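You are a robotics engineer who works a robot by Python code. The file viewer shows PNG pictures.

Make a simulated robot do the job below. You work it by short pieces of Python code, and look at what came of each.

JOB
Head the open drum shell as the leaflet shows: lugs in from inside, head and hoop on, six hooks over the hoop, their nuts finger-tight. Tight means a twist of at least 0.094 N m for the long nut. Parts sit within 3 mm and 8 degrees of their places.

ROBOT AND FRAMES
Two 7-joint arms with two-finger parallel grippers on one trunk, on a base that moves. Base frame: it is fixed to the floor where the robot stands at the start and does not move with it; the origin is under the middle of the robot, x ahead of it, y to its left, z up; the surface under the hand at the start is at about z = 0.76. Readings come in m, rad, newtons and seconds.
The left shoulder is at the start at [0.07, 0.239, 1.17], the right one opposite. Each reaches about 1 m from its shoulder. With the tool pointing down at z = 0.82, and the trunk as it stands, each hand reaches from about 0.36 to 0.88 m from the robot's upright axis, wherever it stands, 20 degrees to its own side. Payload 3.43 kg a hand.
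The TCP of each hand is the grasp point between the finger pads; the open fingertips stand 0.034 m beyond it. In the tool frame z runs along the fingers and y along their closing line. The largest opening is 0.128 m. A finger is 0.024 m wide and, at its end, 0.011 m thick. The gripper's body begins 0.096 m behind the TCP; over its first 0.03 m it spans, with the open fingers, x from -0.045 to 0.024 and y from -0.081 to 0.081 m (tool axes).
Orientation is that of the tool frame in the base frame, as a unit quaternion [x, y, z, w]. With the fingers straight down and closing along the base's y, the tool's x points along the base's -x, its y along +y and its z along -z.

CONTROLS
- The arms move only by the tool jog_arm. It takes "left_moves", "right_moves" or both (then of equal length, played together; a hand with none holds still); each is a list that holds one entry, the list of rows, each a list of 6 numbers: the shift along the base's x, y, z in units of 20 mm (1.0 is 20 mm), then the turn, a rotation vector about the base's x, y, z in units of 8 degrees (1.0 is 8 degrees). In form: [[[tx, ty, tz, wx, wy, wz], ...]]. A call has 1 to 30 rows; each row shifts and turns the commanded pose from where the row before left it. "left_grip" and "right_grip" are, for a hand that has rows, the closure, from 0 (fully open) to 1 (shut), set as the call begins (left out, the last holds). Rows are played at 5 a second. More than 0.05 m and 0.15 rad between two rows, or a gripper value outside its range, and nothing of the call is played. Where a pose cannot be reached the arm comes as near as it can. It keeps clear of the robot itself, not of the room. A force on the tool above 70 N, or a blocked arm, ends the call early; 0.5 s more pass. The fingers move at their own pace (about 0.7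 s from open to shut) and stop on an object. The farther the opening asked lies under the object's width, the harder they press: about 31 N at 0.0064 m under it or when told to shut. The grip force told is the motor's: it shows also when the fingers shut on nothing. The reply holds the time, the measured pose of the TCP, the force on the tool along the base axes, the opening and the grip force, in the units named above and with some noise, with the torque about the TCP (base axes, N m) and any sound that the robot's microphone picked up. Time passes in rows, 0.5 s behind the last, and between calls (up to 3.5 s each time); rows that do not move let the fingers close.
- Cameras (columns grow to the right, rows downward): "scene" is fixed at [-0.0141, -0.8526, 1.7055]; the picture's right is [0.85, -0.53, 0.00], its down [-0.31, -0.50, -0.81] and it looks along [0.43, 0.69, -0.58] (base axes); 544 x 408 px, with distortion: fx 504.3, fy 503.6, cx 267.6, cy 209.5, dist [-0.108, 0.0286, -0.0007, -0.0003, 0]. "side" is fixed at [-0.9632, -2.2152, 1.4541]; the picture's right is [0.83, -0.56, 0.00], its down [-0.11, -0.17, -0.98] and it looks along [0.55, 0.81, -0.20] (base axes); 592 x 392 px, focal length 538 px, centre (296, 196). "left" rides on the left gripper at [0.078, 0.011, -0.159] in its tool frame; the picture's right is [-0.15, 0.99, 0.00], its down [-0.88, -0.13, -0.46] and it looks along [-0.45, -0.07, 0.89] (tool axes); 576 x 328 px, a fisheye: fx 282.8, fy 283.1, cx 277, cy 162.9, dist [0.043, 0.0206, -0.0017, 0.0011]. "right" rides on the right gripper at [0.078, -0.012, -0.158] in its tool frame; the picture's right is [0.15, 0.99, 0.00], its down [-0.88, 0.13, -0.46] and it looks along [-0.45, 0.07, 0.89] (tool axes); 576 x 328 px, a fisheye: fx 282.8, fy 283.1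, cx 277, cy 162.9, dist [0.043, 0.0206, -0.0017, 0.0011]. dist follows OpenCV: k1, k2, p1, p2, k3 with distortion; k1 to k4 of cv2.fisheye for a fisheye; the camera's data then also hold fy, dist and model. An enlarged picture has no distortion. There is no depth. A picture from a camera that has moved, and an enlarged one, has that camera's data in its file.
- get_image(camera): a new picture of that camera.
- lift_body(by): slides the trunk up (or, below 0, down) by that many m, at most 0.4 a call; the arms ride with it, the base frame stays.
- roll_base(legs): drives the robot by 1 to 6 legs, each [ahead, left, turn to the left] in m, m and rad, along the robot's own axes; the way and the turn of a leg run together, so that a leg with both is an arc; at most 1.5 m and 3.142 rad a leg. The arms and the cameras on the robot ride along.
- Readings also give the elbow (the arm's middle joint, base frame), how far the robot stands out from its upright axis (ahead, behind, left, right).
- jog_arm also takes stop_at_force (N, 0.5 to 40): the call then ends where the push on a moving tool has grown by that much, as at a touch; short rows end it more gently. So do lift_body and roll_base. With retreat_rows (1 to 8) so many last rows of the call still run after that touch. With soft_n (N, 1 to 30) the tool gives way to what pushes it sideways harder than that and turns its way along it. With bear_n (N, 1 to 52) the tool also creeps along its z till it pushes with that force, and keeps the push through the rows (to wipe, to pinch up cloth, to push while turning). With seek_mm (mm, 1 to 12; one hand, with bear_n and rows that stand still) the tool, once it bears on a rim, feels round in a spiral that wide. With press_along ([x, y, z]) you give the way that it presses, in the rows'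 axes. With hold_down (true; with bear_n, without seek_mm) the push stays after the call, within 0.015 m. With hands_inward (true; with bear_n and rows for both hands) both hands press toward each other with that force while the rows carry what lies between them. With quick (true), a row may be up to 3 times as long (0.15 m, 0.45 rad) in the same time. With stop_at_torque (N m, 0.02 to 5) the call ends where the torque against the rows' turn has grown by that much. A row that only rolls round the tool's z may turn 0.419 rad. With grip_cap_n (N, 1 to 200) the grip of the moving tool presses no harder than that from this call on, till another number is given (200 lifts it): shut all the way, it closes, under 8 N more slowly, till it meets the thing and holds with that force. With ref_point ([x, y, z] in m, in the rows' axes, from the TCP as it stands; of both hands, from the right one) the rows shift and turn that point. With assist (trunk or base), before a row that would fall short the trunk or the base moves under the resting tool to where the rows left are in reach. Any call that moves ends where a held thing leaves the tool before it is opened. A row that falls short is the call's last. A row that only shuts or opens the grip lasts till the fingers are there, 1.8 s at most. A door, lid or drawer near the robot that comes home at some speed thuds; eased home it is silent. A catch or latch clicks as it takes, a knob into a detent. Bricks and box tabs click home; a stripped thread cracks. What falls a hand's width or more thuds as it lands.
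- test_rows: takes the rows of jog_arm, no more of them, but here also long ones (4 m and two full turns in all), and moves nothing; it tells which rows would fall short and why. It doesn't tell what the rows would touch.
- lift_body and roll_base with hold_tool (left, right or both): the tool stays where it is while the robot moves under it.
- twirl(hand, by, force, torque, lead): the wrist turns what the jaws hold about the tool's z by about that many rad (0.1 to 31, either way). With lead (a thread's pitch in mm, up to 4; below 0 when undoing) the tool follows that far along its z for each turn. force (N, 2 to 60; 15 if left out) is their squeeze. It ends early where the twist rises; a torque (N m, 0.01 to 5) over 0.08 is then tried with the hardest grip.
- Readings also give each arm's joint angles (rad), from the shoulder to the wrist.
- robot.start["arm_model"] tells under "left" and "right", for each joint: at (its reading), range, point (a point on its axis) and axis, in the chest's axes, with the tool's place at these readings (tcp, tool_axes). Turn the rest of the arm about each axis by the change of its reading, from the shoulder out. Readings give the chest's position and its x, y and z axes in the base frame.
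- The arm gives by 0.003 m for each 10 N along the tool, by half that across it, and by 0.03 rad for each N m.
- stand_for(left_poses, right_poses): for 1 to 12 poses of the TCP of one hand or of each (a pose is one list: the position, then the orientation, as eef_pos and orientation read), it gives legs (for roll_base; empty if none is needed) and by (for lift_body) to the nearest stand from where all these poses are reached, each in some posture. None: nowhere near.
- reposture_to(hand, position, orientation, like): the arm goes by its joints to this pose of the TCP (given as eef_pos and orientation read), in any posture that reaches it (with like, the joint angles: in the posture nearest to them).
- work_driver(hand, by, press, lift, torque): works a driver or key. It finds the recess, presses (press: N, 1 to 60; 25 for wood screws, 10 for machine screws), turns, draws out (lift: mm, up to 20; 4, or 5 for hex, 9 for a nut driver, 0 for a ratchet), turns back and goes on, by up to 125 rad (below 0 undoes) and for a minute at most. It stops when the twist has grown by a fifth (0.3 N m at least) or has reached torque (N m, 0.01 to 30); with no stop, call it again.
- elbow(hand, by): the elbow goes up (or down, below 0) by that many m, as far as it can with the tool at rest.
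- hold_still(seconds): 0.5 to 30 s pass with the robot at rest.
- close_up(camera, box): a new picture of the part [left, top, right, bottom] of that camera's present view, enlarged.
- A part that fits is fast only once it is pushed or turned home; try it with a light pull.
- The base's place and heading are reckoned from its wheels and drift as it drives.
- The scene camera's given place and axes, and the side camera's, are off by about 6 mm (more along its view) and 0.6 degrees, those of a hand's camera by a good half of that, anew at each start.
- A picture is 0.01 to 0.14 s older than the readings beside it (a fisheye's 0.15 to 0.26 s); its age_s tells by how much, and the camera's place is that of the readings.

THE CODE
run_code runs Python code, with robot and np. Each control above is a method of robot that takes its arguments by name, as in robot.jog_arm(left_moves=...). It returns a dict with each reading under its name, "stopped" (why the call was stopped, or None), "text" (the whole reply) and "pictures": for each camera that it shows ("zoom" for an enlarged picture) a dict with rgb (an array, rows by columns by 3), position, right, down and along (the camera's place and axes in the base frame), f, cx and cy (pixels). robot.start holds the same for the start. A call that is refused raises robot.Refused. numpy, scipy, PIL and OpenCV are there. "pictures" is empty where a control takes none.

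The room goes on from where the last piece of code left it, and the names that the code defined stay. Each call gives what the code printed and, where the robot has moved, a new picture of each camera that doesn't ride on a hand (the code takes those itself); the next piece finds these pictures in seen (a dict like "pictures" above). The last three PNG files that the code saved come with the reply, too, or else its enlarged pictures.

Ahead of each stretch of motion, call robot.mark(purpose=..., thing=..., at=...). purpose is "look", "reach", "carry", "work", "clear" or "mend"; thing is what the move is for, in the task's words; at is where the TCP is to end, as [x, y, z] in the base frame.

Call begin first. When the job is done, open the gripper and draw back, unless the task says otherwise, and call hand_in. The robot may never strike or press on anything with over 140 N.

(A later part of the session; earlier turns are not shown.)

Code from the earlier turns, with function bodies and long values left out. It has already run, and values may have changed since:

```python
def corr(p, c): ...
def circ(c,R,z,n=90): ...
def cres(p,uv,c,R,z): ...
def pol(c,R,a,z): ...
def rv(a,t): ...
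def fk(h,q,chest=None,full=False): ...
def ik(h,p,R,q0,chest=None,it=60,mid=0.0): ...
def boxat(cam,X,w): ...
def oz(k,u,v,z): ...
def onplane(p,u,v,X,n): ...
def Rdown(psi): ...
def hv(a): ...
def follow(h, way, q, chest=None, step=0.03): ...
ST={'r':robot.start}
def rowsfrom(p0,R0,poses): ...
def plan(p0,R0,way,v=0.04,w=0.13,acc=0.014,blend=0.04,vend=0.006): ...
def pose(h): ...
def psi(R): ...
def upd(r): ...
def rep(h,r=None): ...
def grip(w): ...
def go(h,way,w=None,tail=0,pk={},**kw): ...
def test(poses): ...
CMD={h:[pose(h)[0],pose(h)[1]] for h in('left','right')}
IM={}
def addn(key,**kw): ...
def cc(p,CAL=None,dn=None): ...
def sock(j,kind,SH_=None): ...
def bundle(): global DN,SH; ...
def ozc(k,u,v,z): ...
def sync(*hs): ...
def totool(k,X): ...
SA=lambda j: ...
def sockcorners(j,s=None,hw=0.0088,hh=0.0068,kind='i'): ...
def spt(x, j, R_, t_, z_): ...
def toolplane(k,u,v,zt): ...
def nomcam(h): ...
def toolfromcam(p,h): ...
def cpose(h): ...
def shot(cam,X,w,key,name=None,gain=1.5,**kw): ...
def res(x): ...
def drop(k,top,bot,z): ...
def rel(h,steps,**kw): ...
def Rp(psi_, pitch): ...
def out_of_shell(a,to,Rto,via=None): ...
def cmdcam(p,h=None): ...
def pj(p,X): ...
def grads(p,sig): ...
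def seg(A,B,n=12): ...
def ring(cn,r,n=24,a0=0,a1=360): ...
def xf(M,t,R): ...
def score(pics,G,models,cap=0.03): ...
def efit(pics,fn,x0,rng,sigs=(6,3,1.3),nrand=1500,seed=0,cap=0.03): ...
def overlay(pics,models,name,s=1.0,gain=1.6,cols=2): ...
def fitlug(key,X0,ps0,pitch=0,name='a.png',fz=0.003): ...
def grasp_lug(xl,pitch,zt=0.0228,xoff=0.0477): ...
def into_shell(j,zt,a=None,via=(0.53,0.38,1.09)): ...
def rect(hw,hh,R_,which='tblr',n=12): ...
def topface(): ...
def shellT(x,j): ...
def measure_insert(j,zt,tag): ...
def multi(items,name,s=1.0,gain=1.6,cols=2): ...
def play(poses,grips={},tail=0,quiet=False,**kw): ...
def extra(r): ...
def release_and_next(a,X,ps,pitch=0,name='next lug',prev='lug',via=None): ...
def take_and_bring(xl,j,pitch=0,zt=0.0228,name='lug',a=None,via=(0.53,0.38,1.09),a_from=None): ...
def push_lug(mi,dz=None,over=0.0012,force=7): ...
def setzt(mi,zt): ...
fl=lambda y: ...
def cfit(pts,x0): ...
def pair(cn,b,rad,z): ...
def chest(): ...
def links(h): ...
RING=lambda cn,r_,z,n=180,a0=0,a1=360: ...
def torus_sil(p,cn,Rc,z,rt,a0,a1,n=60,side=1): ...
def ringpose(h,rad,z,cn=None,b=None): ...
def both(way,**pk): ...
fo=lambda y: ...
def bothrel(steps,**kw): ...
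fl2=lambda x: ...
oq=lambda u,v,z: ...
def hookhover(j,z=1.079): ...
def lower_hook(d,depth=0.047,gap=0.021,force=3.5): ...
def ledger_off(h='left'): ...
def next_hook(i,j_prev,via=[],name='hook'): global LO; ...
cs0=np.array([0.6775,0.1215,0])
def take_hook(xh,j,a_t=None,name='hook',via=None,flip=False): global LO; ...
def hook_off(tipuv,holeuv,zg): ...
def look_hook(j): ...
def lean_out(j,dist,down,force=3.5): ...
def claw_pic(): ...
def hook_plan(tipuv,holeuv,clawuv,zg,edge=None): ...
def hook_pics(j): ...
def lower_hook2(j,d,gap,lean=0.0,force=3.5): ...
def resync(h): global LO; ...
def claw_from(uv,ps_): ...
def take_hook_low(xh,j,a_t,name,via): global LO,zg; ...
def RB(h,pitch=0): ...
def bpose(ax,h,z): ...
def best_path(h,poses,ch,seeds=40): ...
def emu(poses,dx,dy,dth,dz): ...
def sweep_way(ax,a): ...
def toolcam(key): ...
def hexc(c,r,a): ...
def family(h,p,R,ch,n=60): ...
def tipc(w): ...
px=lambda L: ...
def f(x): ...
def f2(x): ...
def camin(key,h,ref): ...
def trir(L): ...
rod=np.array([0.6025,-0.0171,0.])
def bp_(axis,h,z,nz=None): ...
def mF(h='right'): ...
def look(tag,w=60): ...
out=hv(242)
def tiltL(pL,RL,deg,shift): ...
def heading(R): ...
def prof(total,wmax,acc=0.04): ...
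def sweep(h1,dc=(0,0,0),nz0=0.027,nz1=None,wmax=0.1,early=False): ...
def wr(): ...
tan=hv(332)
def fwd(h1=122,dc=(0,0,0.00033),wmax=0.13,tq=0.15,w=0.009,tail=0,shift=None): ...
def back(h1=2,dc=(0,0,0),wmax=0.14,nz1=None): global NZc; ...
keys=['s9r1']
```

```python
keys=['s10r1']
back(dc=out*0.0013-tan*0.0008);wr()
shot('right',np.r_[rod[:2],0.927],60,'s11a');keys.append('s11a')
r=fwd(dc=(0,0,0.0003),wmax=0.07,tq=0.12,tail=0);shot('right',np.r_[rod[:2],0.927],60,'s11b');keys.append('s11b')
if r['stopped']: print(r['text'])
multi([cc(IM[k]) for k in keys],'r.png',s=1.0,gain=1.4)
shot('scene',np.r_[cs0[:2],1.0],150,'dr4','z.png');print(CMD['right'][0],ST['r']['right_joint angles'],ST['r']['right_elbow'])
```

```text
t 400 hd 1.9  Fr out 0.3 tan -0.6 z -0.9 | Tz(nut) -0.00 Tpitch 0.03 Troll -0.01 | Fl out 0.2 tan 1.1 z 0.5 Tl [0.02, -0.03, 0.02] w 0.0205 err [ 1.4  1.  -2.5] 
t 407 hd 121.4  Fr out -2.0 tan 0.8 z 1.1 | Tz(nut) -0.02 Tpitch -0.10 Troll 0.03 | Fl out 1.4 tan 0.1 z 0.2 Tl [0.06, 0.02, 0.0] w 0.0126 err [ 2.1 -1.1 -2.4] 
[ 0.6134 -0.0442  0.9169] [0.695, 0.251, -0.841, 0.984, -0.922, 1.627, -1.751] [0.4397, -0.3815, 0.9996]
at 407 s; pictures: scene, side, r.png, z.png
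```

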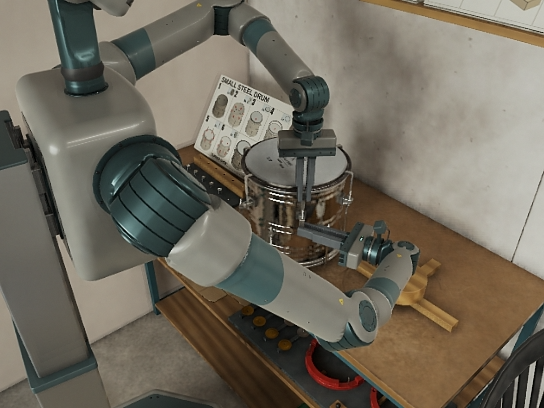

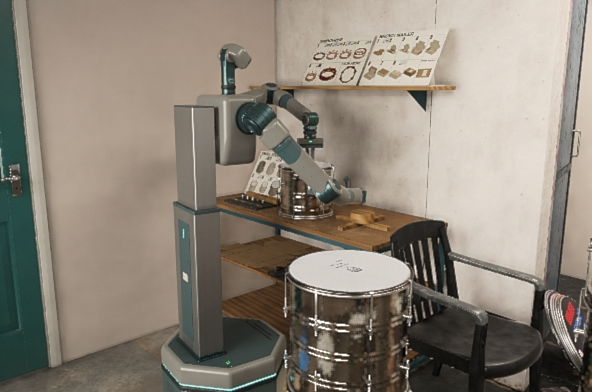

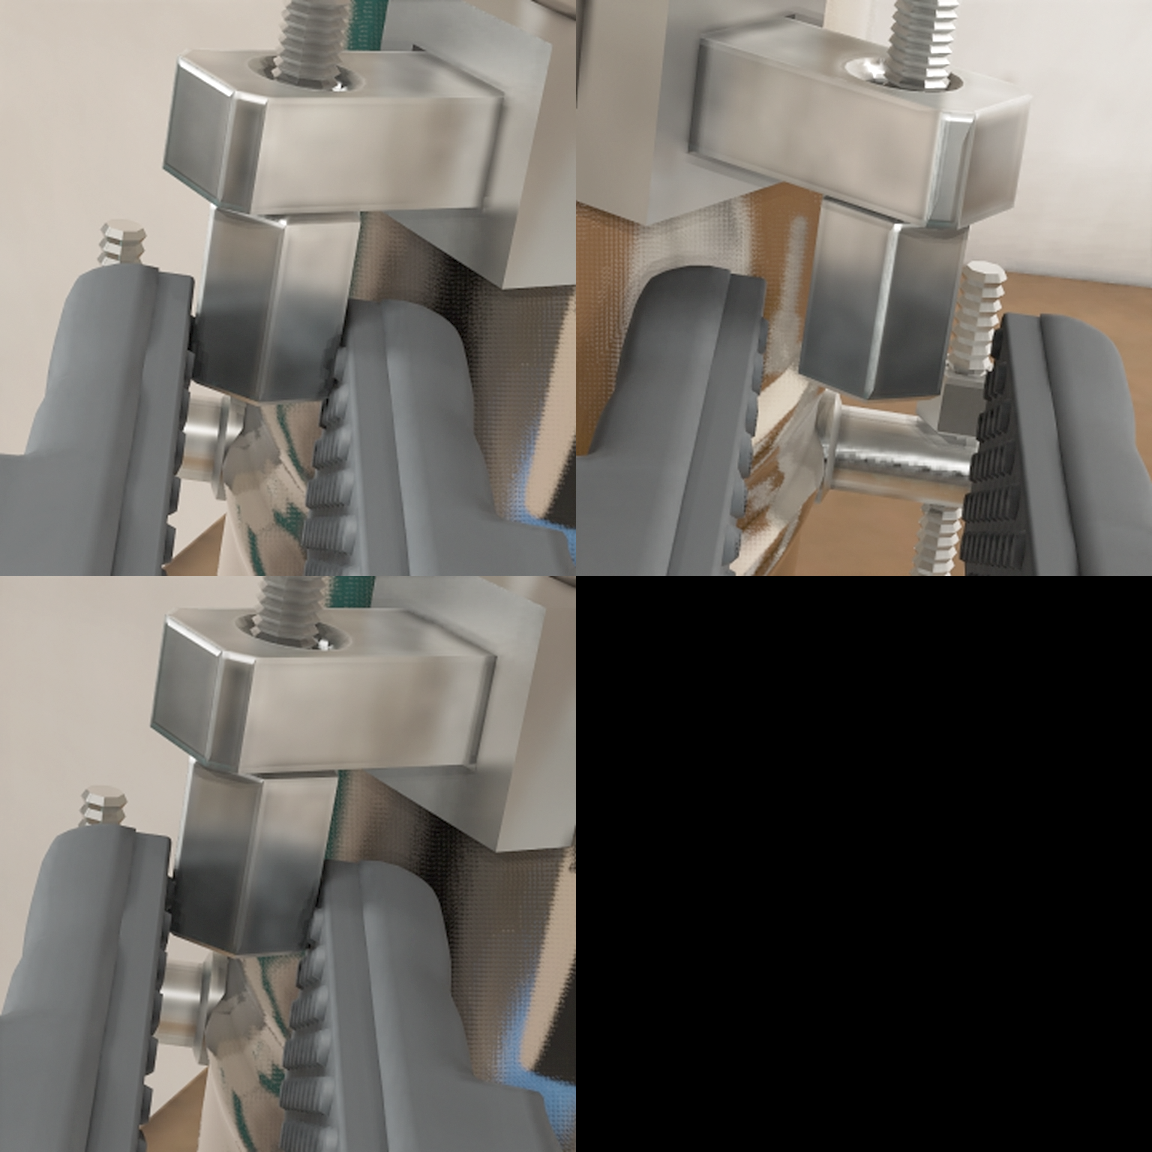

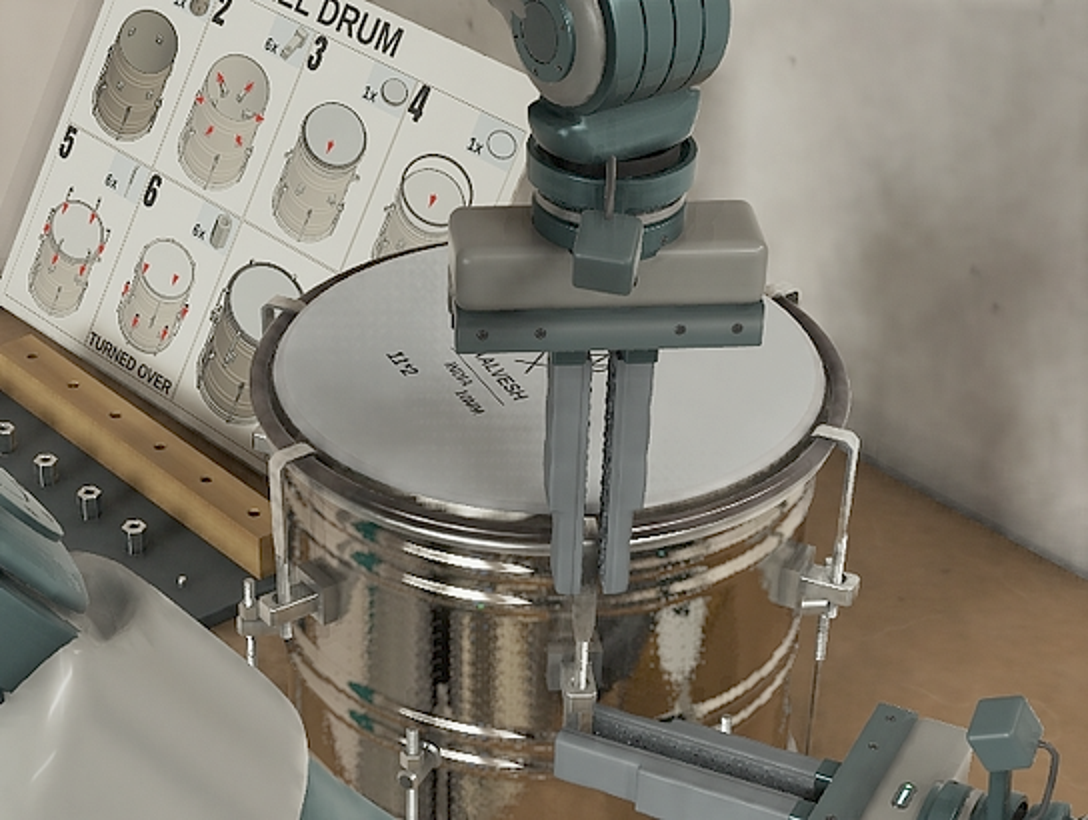

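```python
keys=['s11b']
back(dc=-out*0.0003+[0,0,0.0005]);wr()
shot('right',np.r_[rod[:2],0.927],60,'s12a');keys.append('s12a')
r=fwd(dc=(0,0,0.0003),wmax=0.07,tq=0.12,tail=0);shot('right',np.r_[rod[:2],0.927],60,'s12b');keys.append('s12b')
if r['stopped']: print(r['text'])
multi([cc(IM[k]) for k in keys],'r.png',s=1.0,gain=1.4)
shot('scene',np.r_[cs0[:2],1.0],150,'dr5','z.png');print(CMD['right'][0],ST['r']['right_joint angles'],ST['r']['right_elbow'])
```

```text
t 412 hd 1.6  Fr out -0.6 tan 0.1 z -0.1 | Tz(nut) -0.00 Tpitch 0.01 Troll -0.01 | Fl out -0.9 tan 0.6 z 0.4 Tl [0.04, -0.05, 0.0] w 0.0205 err [ 2.2 -0.4 -3.4] 
t 420 hd 121.4  Fr out -1.4 tan -0.1 z 1.4 | Tz(nut) -0.01 Tpitch -0.03 Troll -0.02 | Fl out -0.5 tan -0.1 z -0.3 Tl [0.06, -0.07, 0.03] w 0.0127 err [ 1.3  0.4 -3.5] 
[ 0.6136 -0.0439  0.9177] [0.693, 0.248, -0.838, 0.977, -0.923, 1.63, -1.758] [0.437, -0.3811, 1.0026]
at 420 s; pictures: scene, side, r.png, z.png
```

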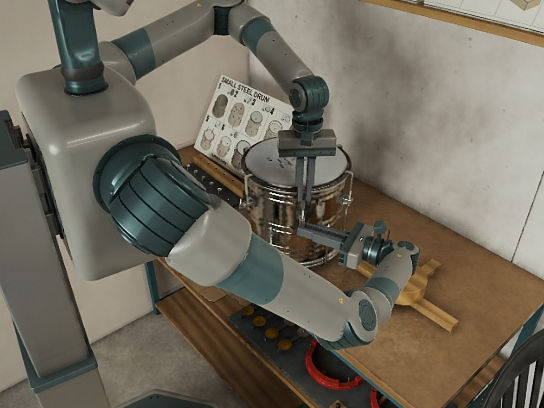

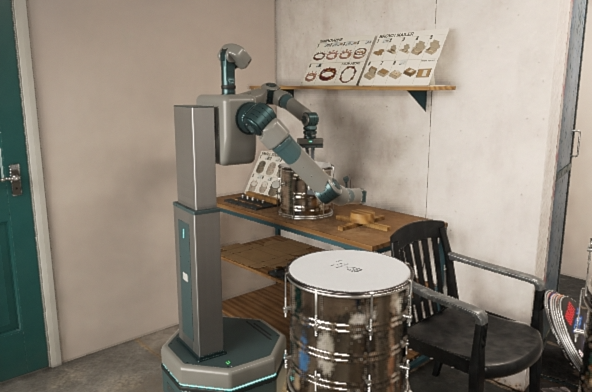

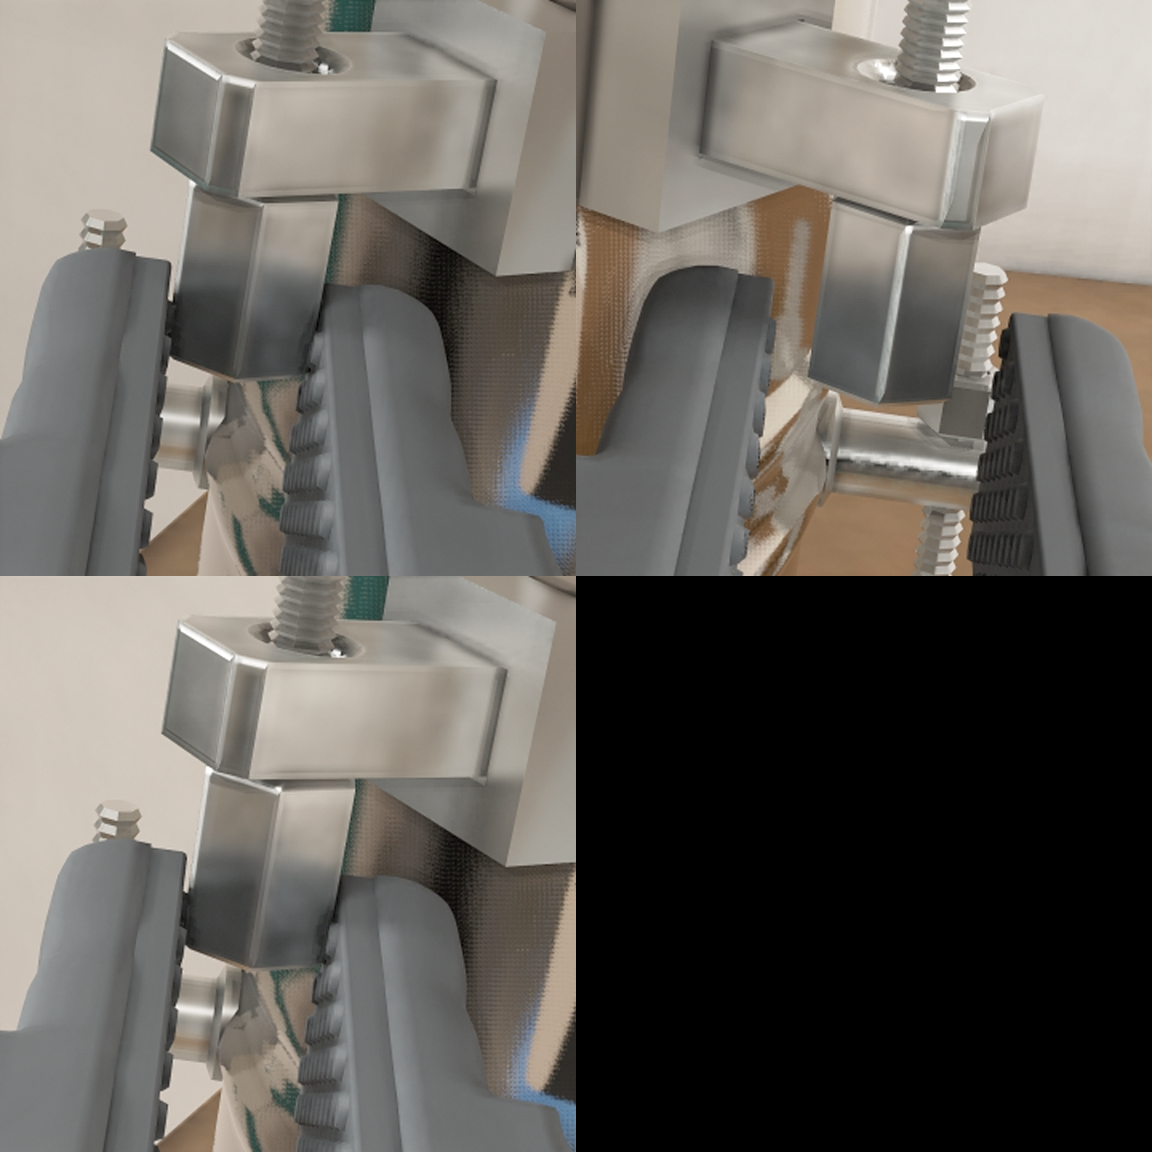

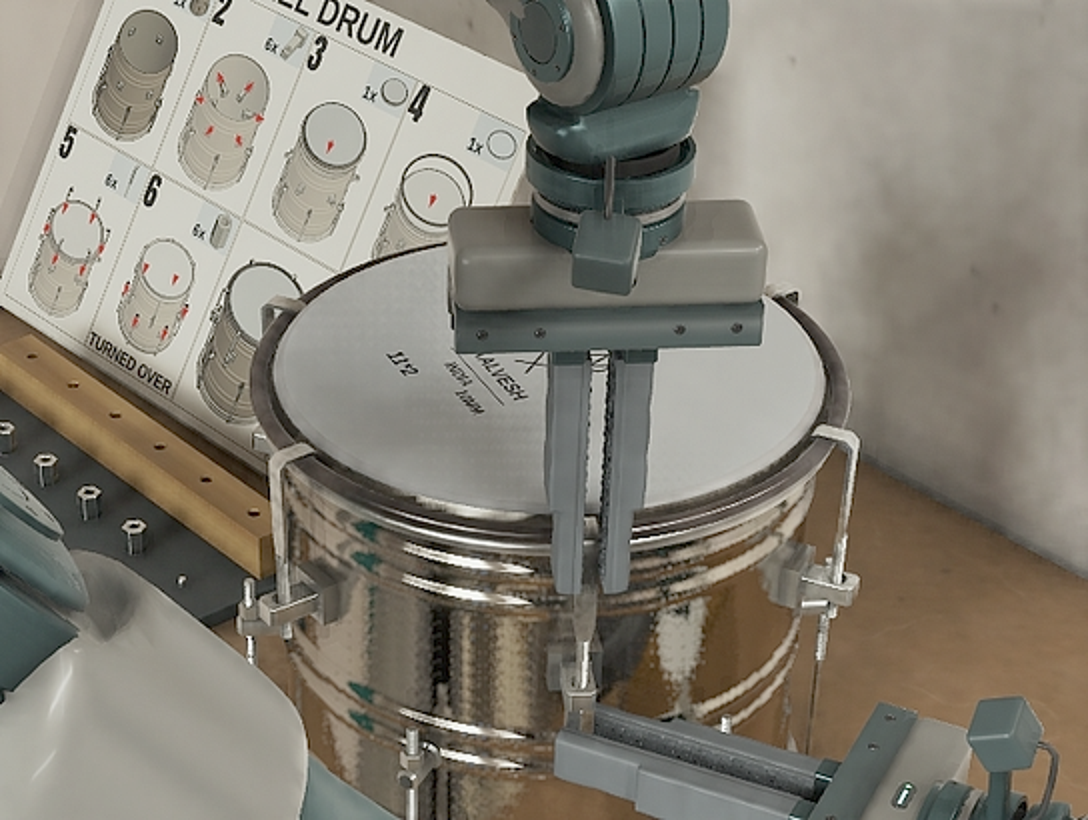

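```python
keys=['s12b']
back(dc=[0,0,0.0012]);wr()
shot('right',np.r_[rod[:2],0.927],60,'s13a');keys.append('s13a')
r=fwd(dc=(0,0,0.0004),wmax=0.07,tq=0.12,tail=0);shot('right',np.r_[rod[:2],0.927],60,'s13b');keys.append('s13b')
if r['stopped']: print(r['text'])
multi([cc(IM[k]) for k in keys],'r.png',s=1.0,gain=1.4)
shot('scene',np.r_[cs0[:2],1.0],150,'dr6','z.png');print(CMD['right'][0],ST['r']['right_joint angles'],ST['r']['right_elbow'])
```

```text
t 425 hd 1.7  Fr out -0.2 tan -0.8 z 0.6 | Tz(nut) -0.02 Tpitch 0.01 Troll -0.02 | Fl out -1.2 tan 1.3 z 0.0 Tl [0.08, -0.08, -0.05] w 0.0204 err [ 2.   0.2 -3.2] 
t 433 hd 121.5  Fr out -2.5 tan 0.4 z 1.1 | Tz(nut) 0.02 Tpitch -0.04 Troll -0.06 | Fl out -0.9 tan 1.5 z 0.6 Tl [0.07, -0.03, 0.02] w 0.0124 err [ 2.9 -1.4 -4.5] 
[ 0.6136 -0.0439  0.9193] [0.695, 0.25, -0.838, 0.983, -0.923, 1.63, -1.747] [0.4369, -0.3816, 1.0045]
at 433 s; pictures: scene, side, r.png, z.png
```

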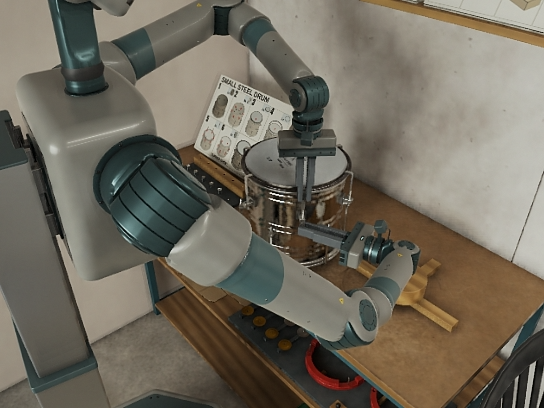

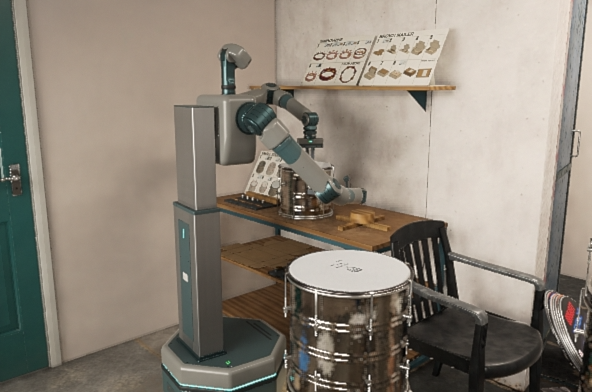

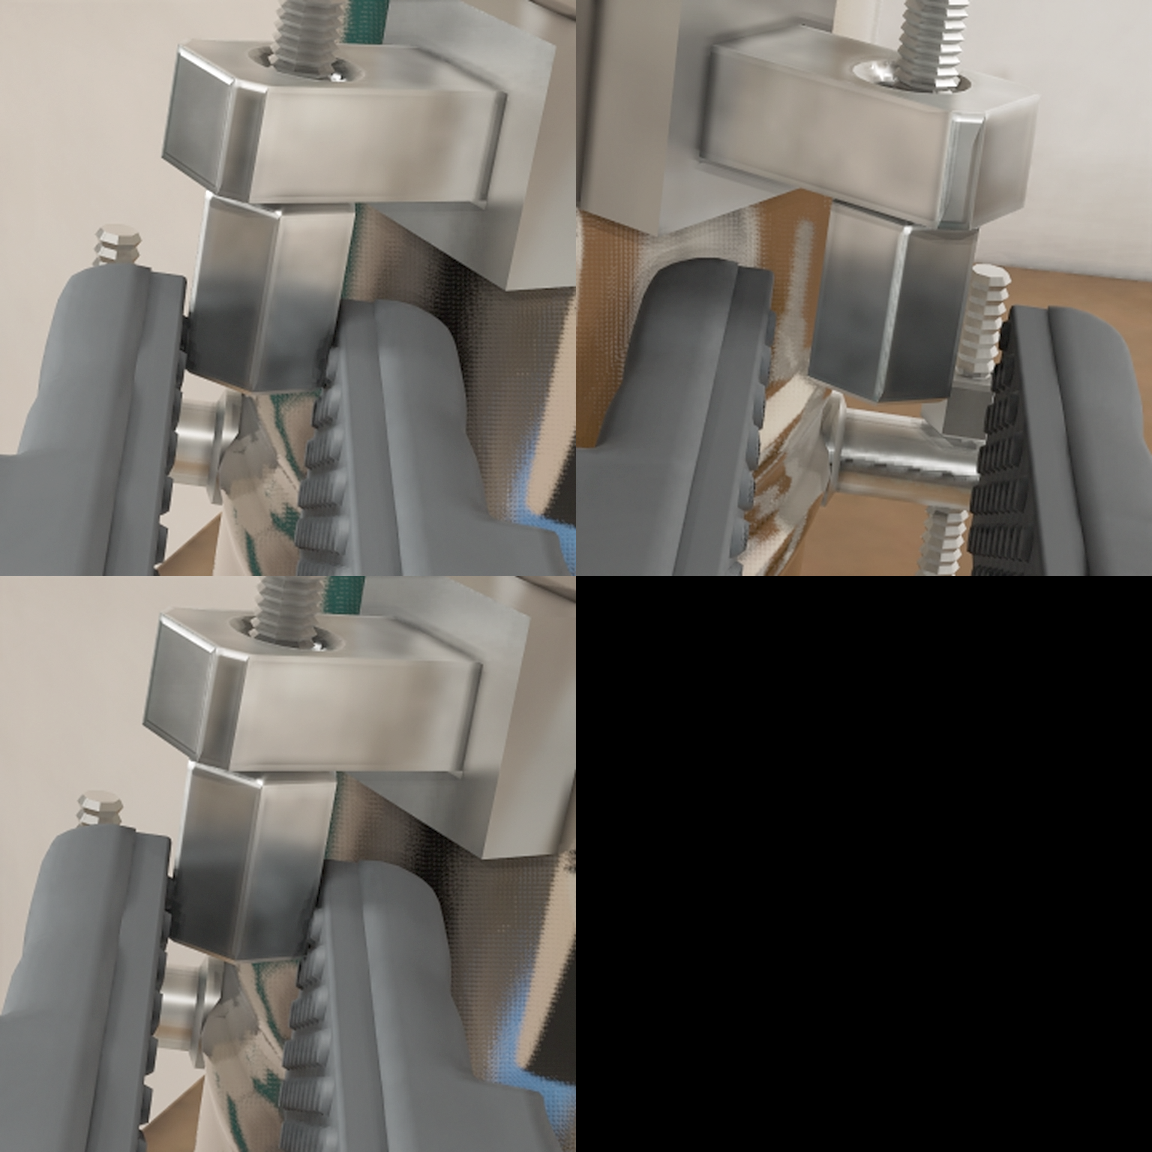

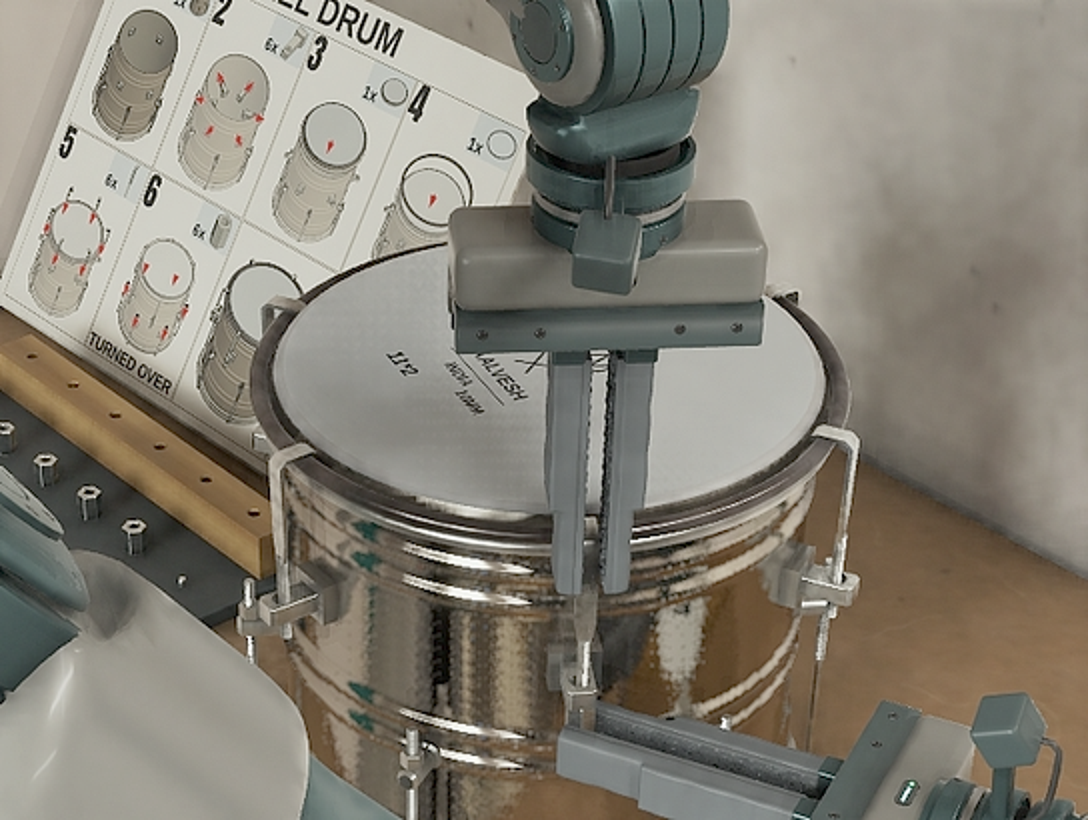

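```python
look('s13')
shot('scene',np.r_[rod[:2],1.02],45,'s13c')
multi([cc(IM[k]) for k in('s2s','s13s','in5s','s13c')],'z.png',s=1.0,gain=1.4)
shot('left',np.r_[rod[:2],0.975],110,'s13l','l.png')
```

```text
at 433 s; pictures: r.png, z.png, l.png
```

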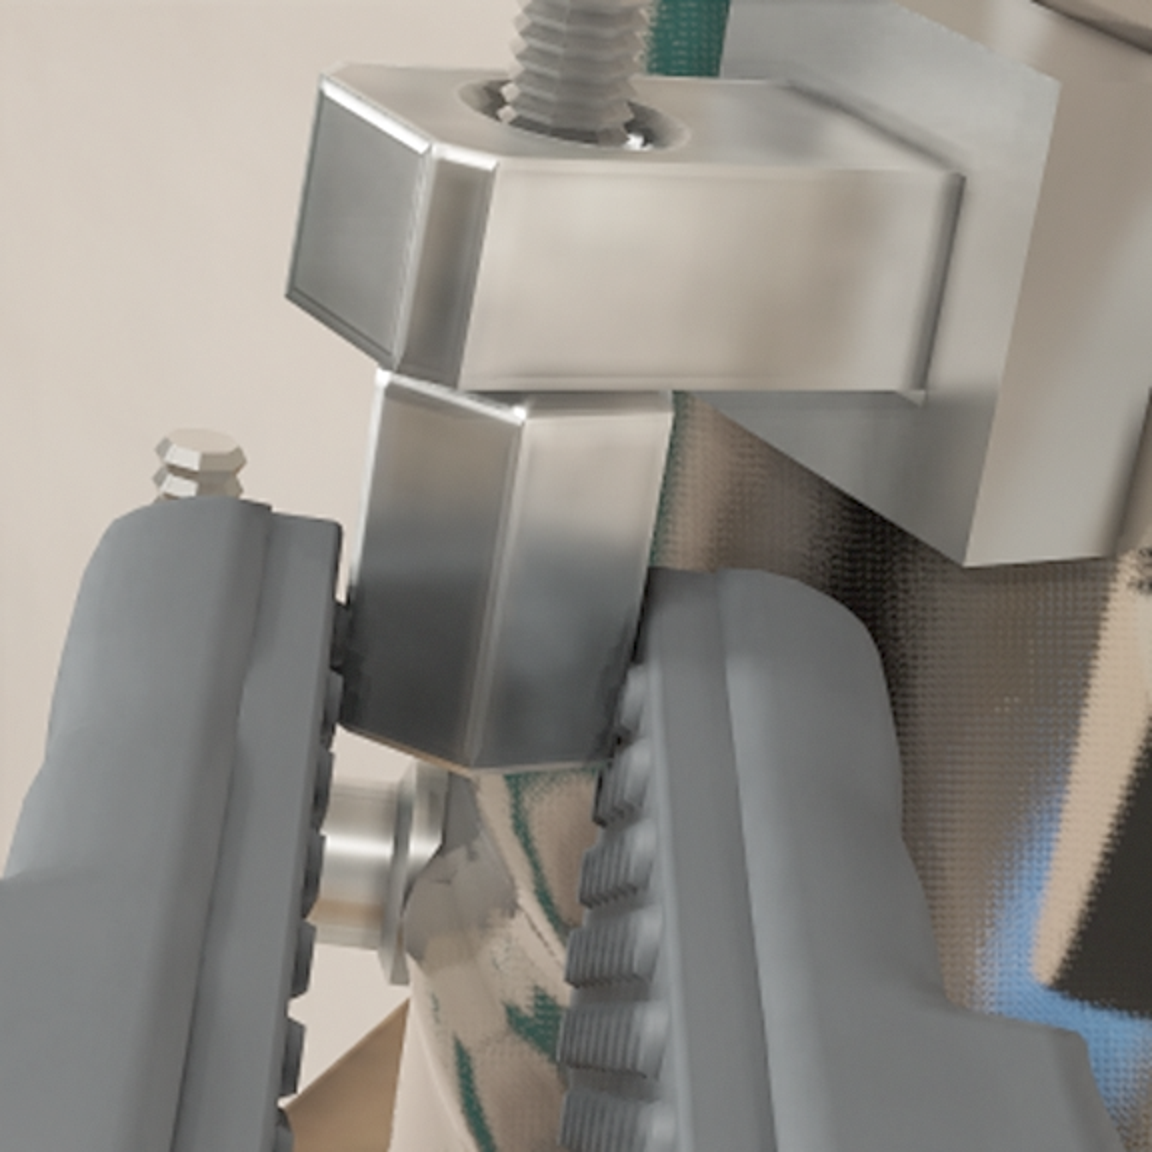

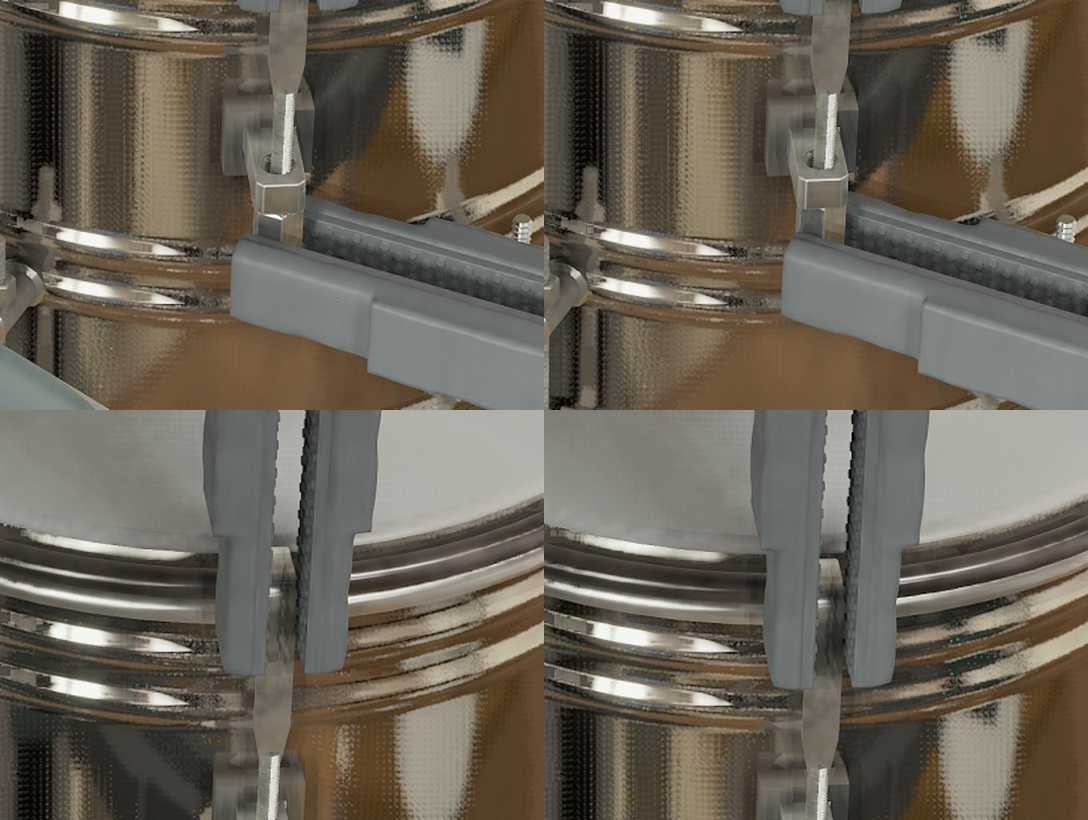

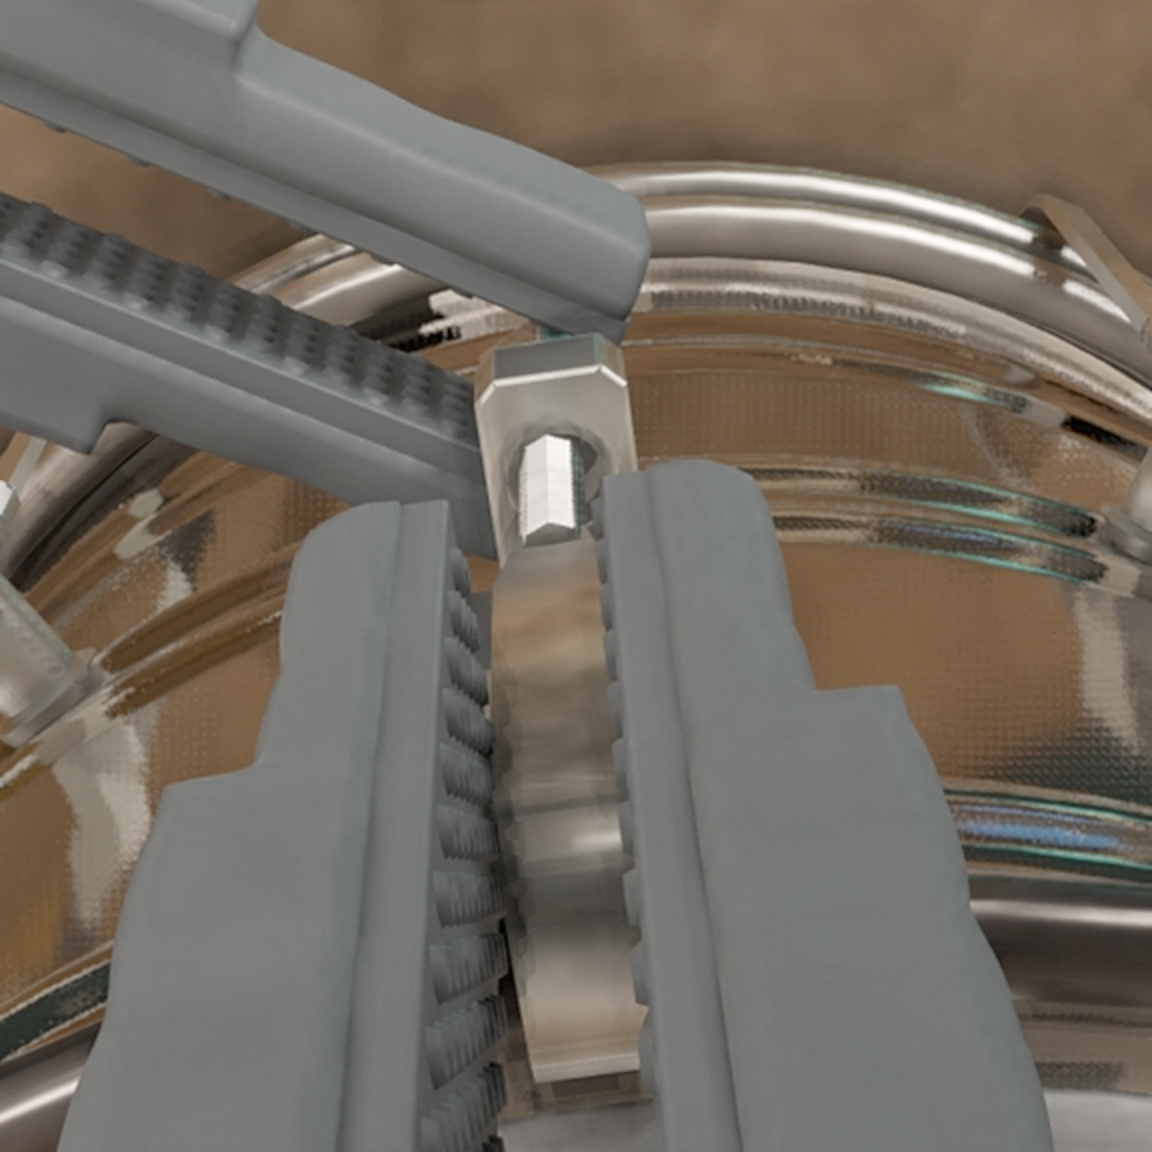

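```python
keys=['s13b']
back(dc=-out*0.0005+[0,0,0.0012]);wr()
shot('right',np.r_[rod[:2],0.927],60,'s14a');keys.append('s14a')
r=fwd(dc=(0,0,0.0004),wmax=0.07,tq=0.12,tail=0);shot('right',np.r_[rod[:2],0.927],60,'s14b');keys.append('s14b')
if r['stopped']: print(r['text'])
multi([cc(IM[k]) for k in keys],'r.png',s=1.0,gain=1.4)
shot('scene',np.r_[cs0[:2],1.0],150,'dr7','z.png');print(CMD['right'][0],ST['r']['right_joint angles'],ST['r']['right_elbow'])
```

```text
t 438 hd 1.7  Fr out -0.2 tan 0.1 z 0.1 | Tz(nut) -0.00 Tpitch 0.04 Troll -0.02 | Fl out 0.4 tan 0.3 z 1.0 Tl [0.1, -0.08, -0.01] w 0.02 err [ 2.3 -0.7 -3.7] 
t 446 hd 121.4  Fr out -2.0 tan 0.1 z 1.5 | Tz(nut) -0.04 Tpitch -0.01 Troll -0.02 | Fl out 1.2 tan -1.0 z 0.0 Tl [0.15, -0.04, 0.04] w 0.0126 err [ 1.7 -0.1 -2.8] 
[ 0.6138 -0.0435  0.9209] [0.721, 0.272, -0.916, 0.99, -0.853, 1.593, -1.773] [0.4417, -0.3904, 1.0082]
at 447 s; pictures: scene, side, r.png, z.png
```

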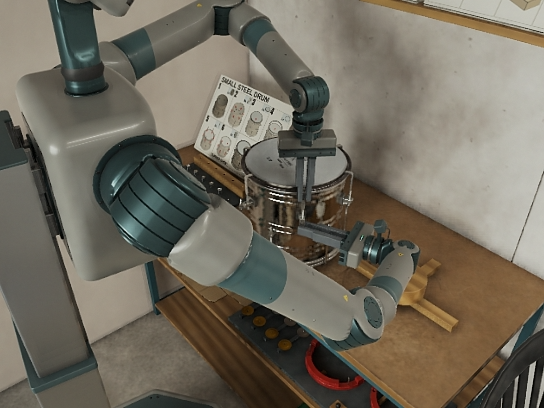

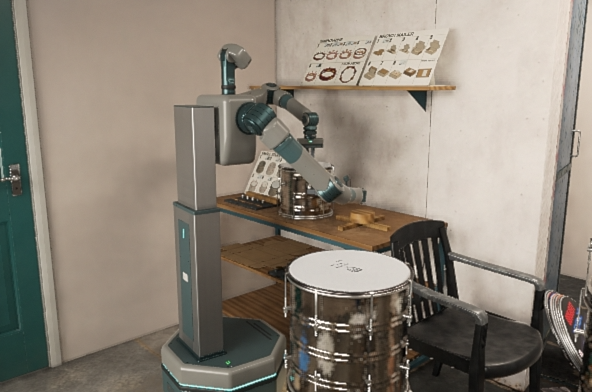

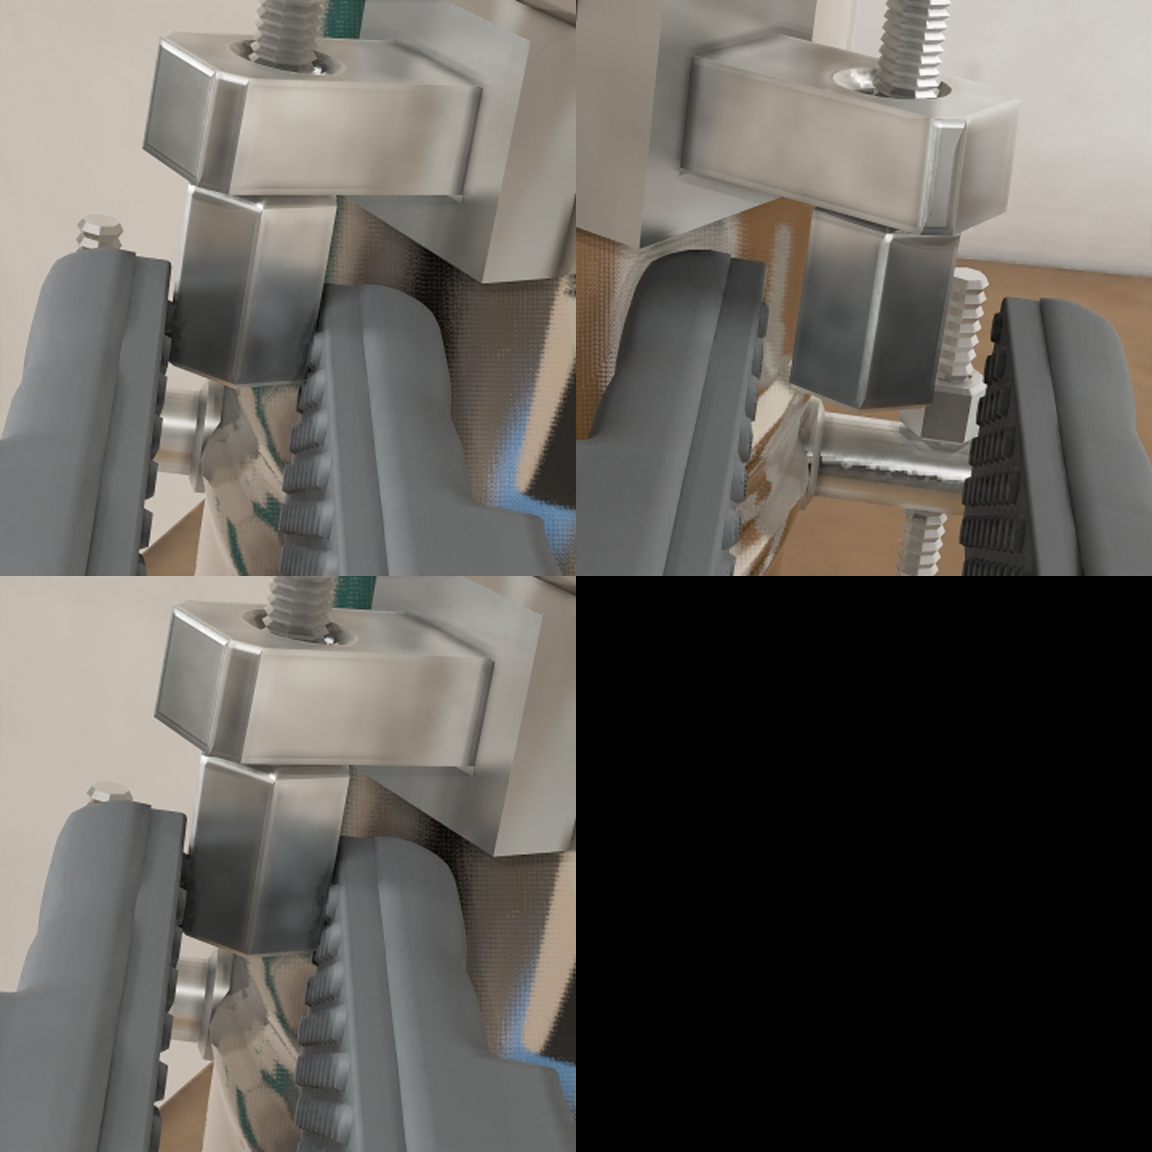

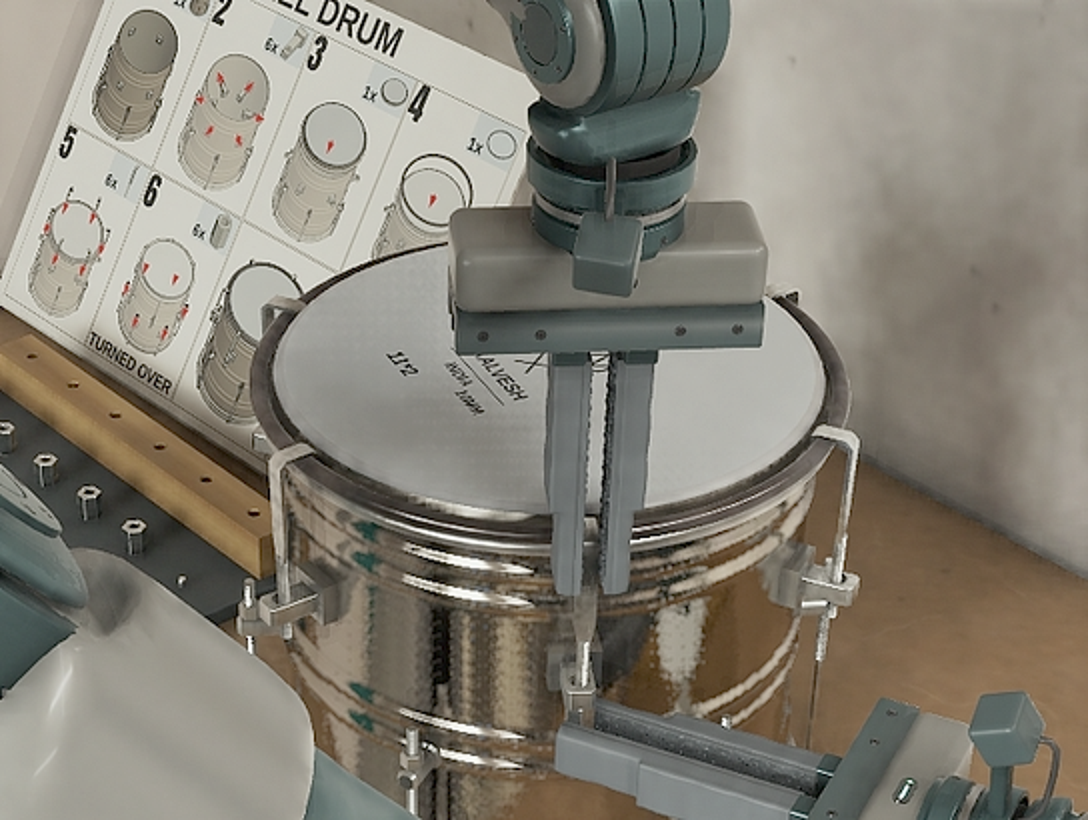

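```python
keys=['s14b']
back(dc=-out*0.0003);wr()
shot('right',np.r_[rod[:2],0.927],60,'s15a');keys.append('s15a')
r=fwd(dc=(0,0,0.0003),wmax=0.07,tq=0.12,tail=0);shot('right',np.r_[rod[:2],0.927],60,'s15b');keys.append('s15b')
if r['stopped']: print(r['text'])
multi([cc(IM[k]) for k in keys],'r.png',s=1.0,gain=1.4)
shot('scene',np.r_[cs0[:2],1.0],150,'dr8','z.png');print(CMD['right'][0],ST['r']['right_joint angles'],ST['r']['right_elbow'])
```

```text
t 451 hd 1.8  Fr out -0.4 tan -0.2 z 0.9 | Tz(nut) -0.02 Tpitch 0.03 Troll 0.02 | Fl out 1.0 tan 0.3 z -1.0 Tl [0.07, -0.08, 0.0] w 0.0205 err [ 1.3 -0.2 -4.3] 
t 459 hd 121.4  Fr out -2.0 tan -0.1 z 1.6 | Tz(nut) -0.04 Tpitch -0.01 Troll -0.04 | Fl out -0.3 tan 0.6 z -0.1 Tl [0.13, -0.03, 0.05] w 0.0124 err [ 1.5 -0.1 -4.2] 
[ 0.614  -0.0432  0.9212] [0.703, 0.26, -0.864, 0.99, -0.897, 1.614, -1.754] [0.4378, -0.385, 1.0023]
at 459 s; pictures: scene, side, r.png, z.png
```

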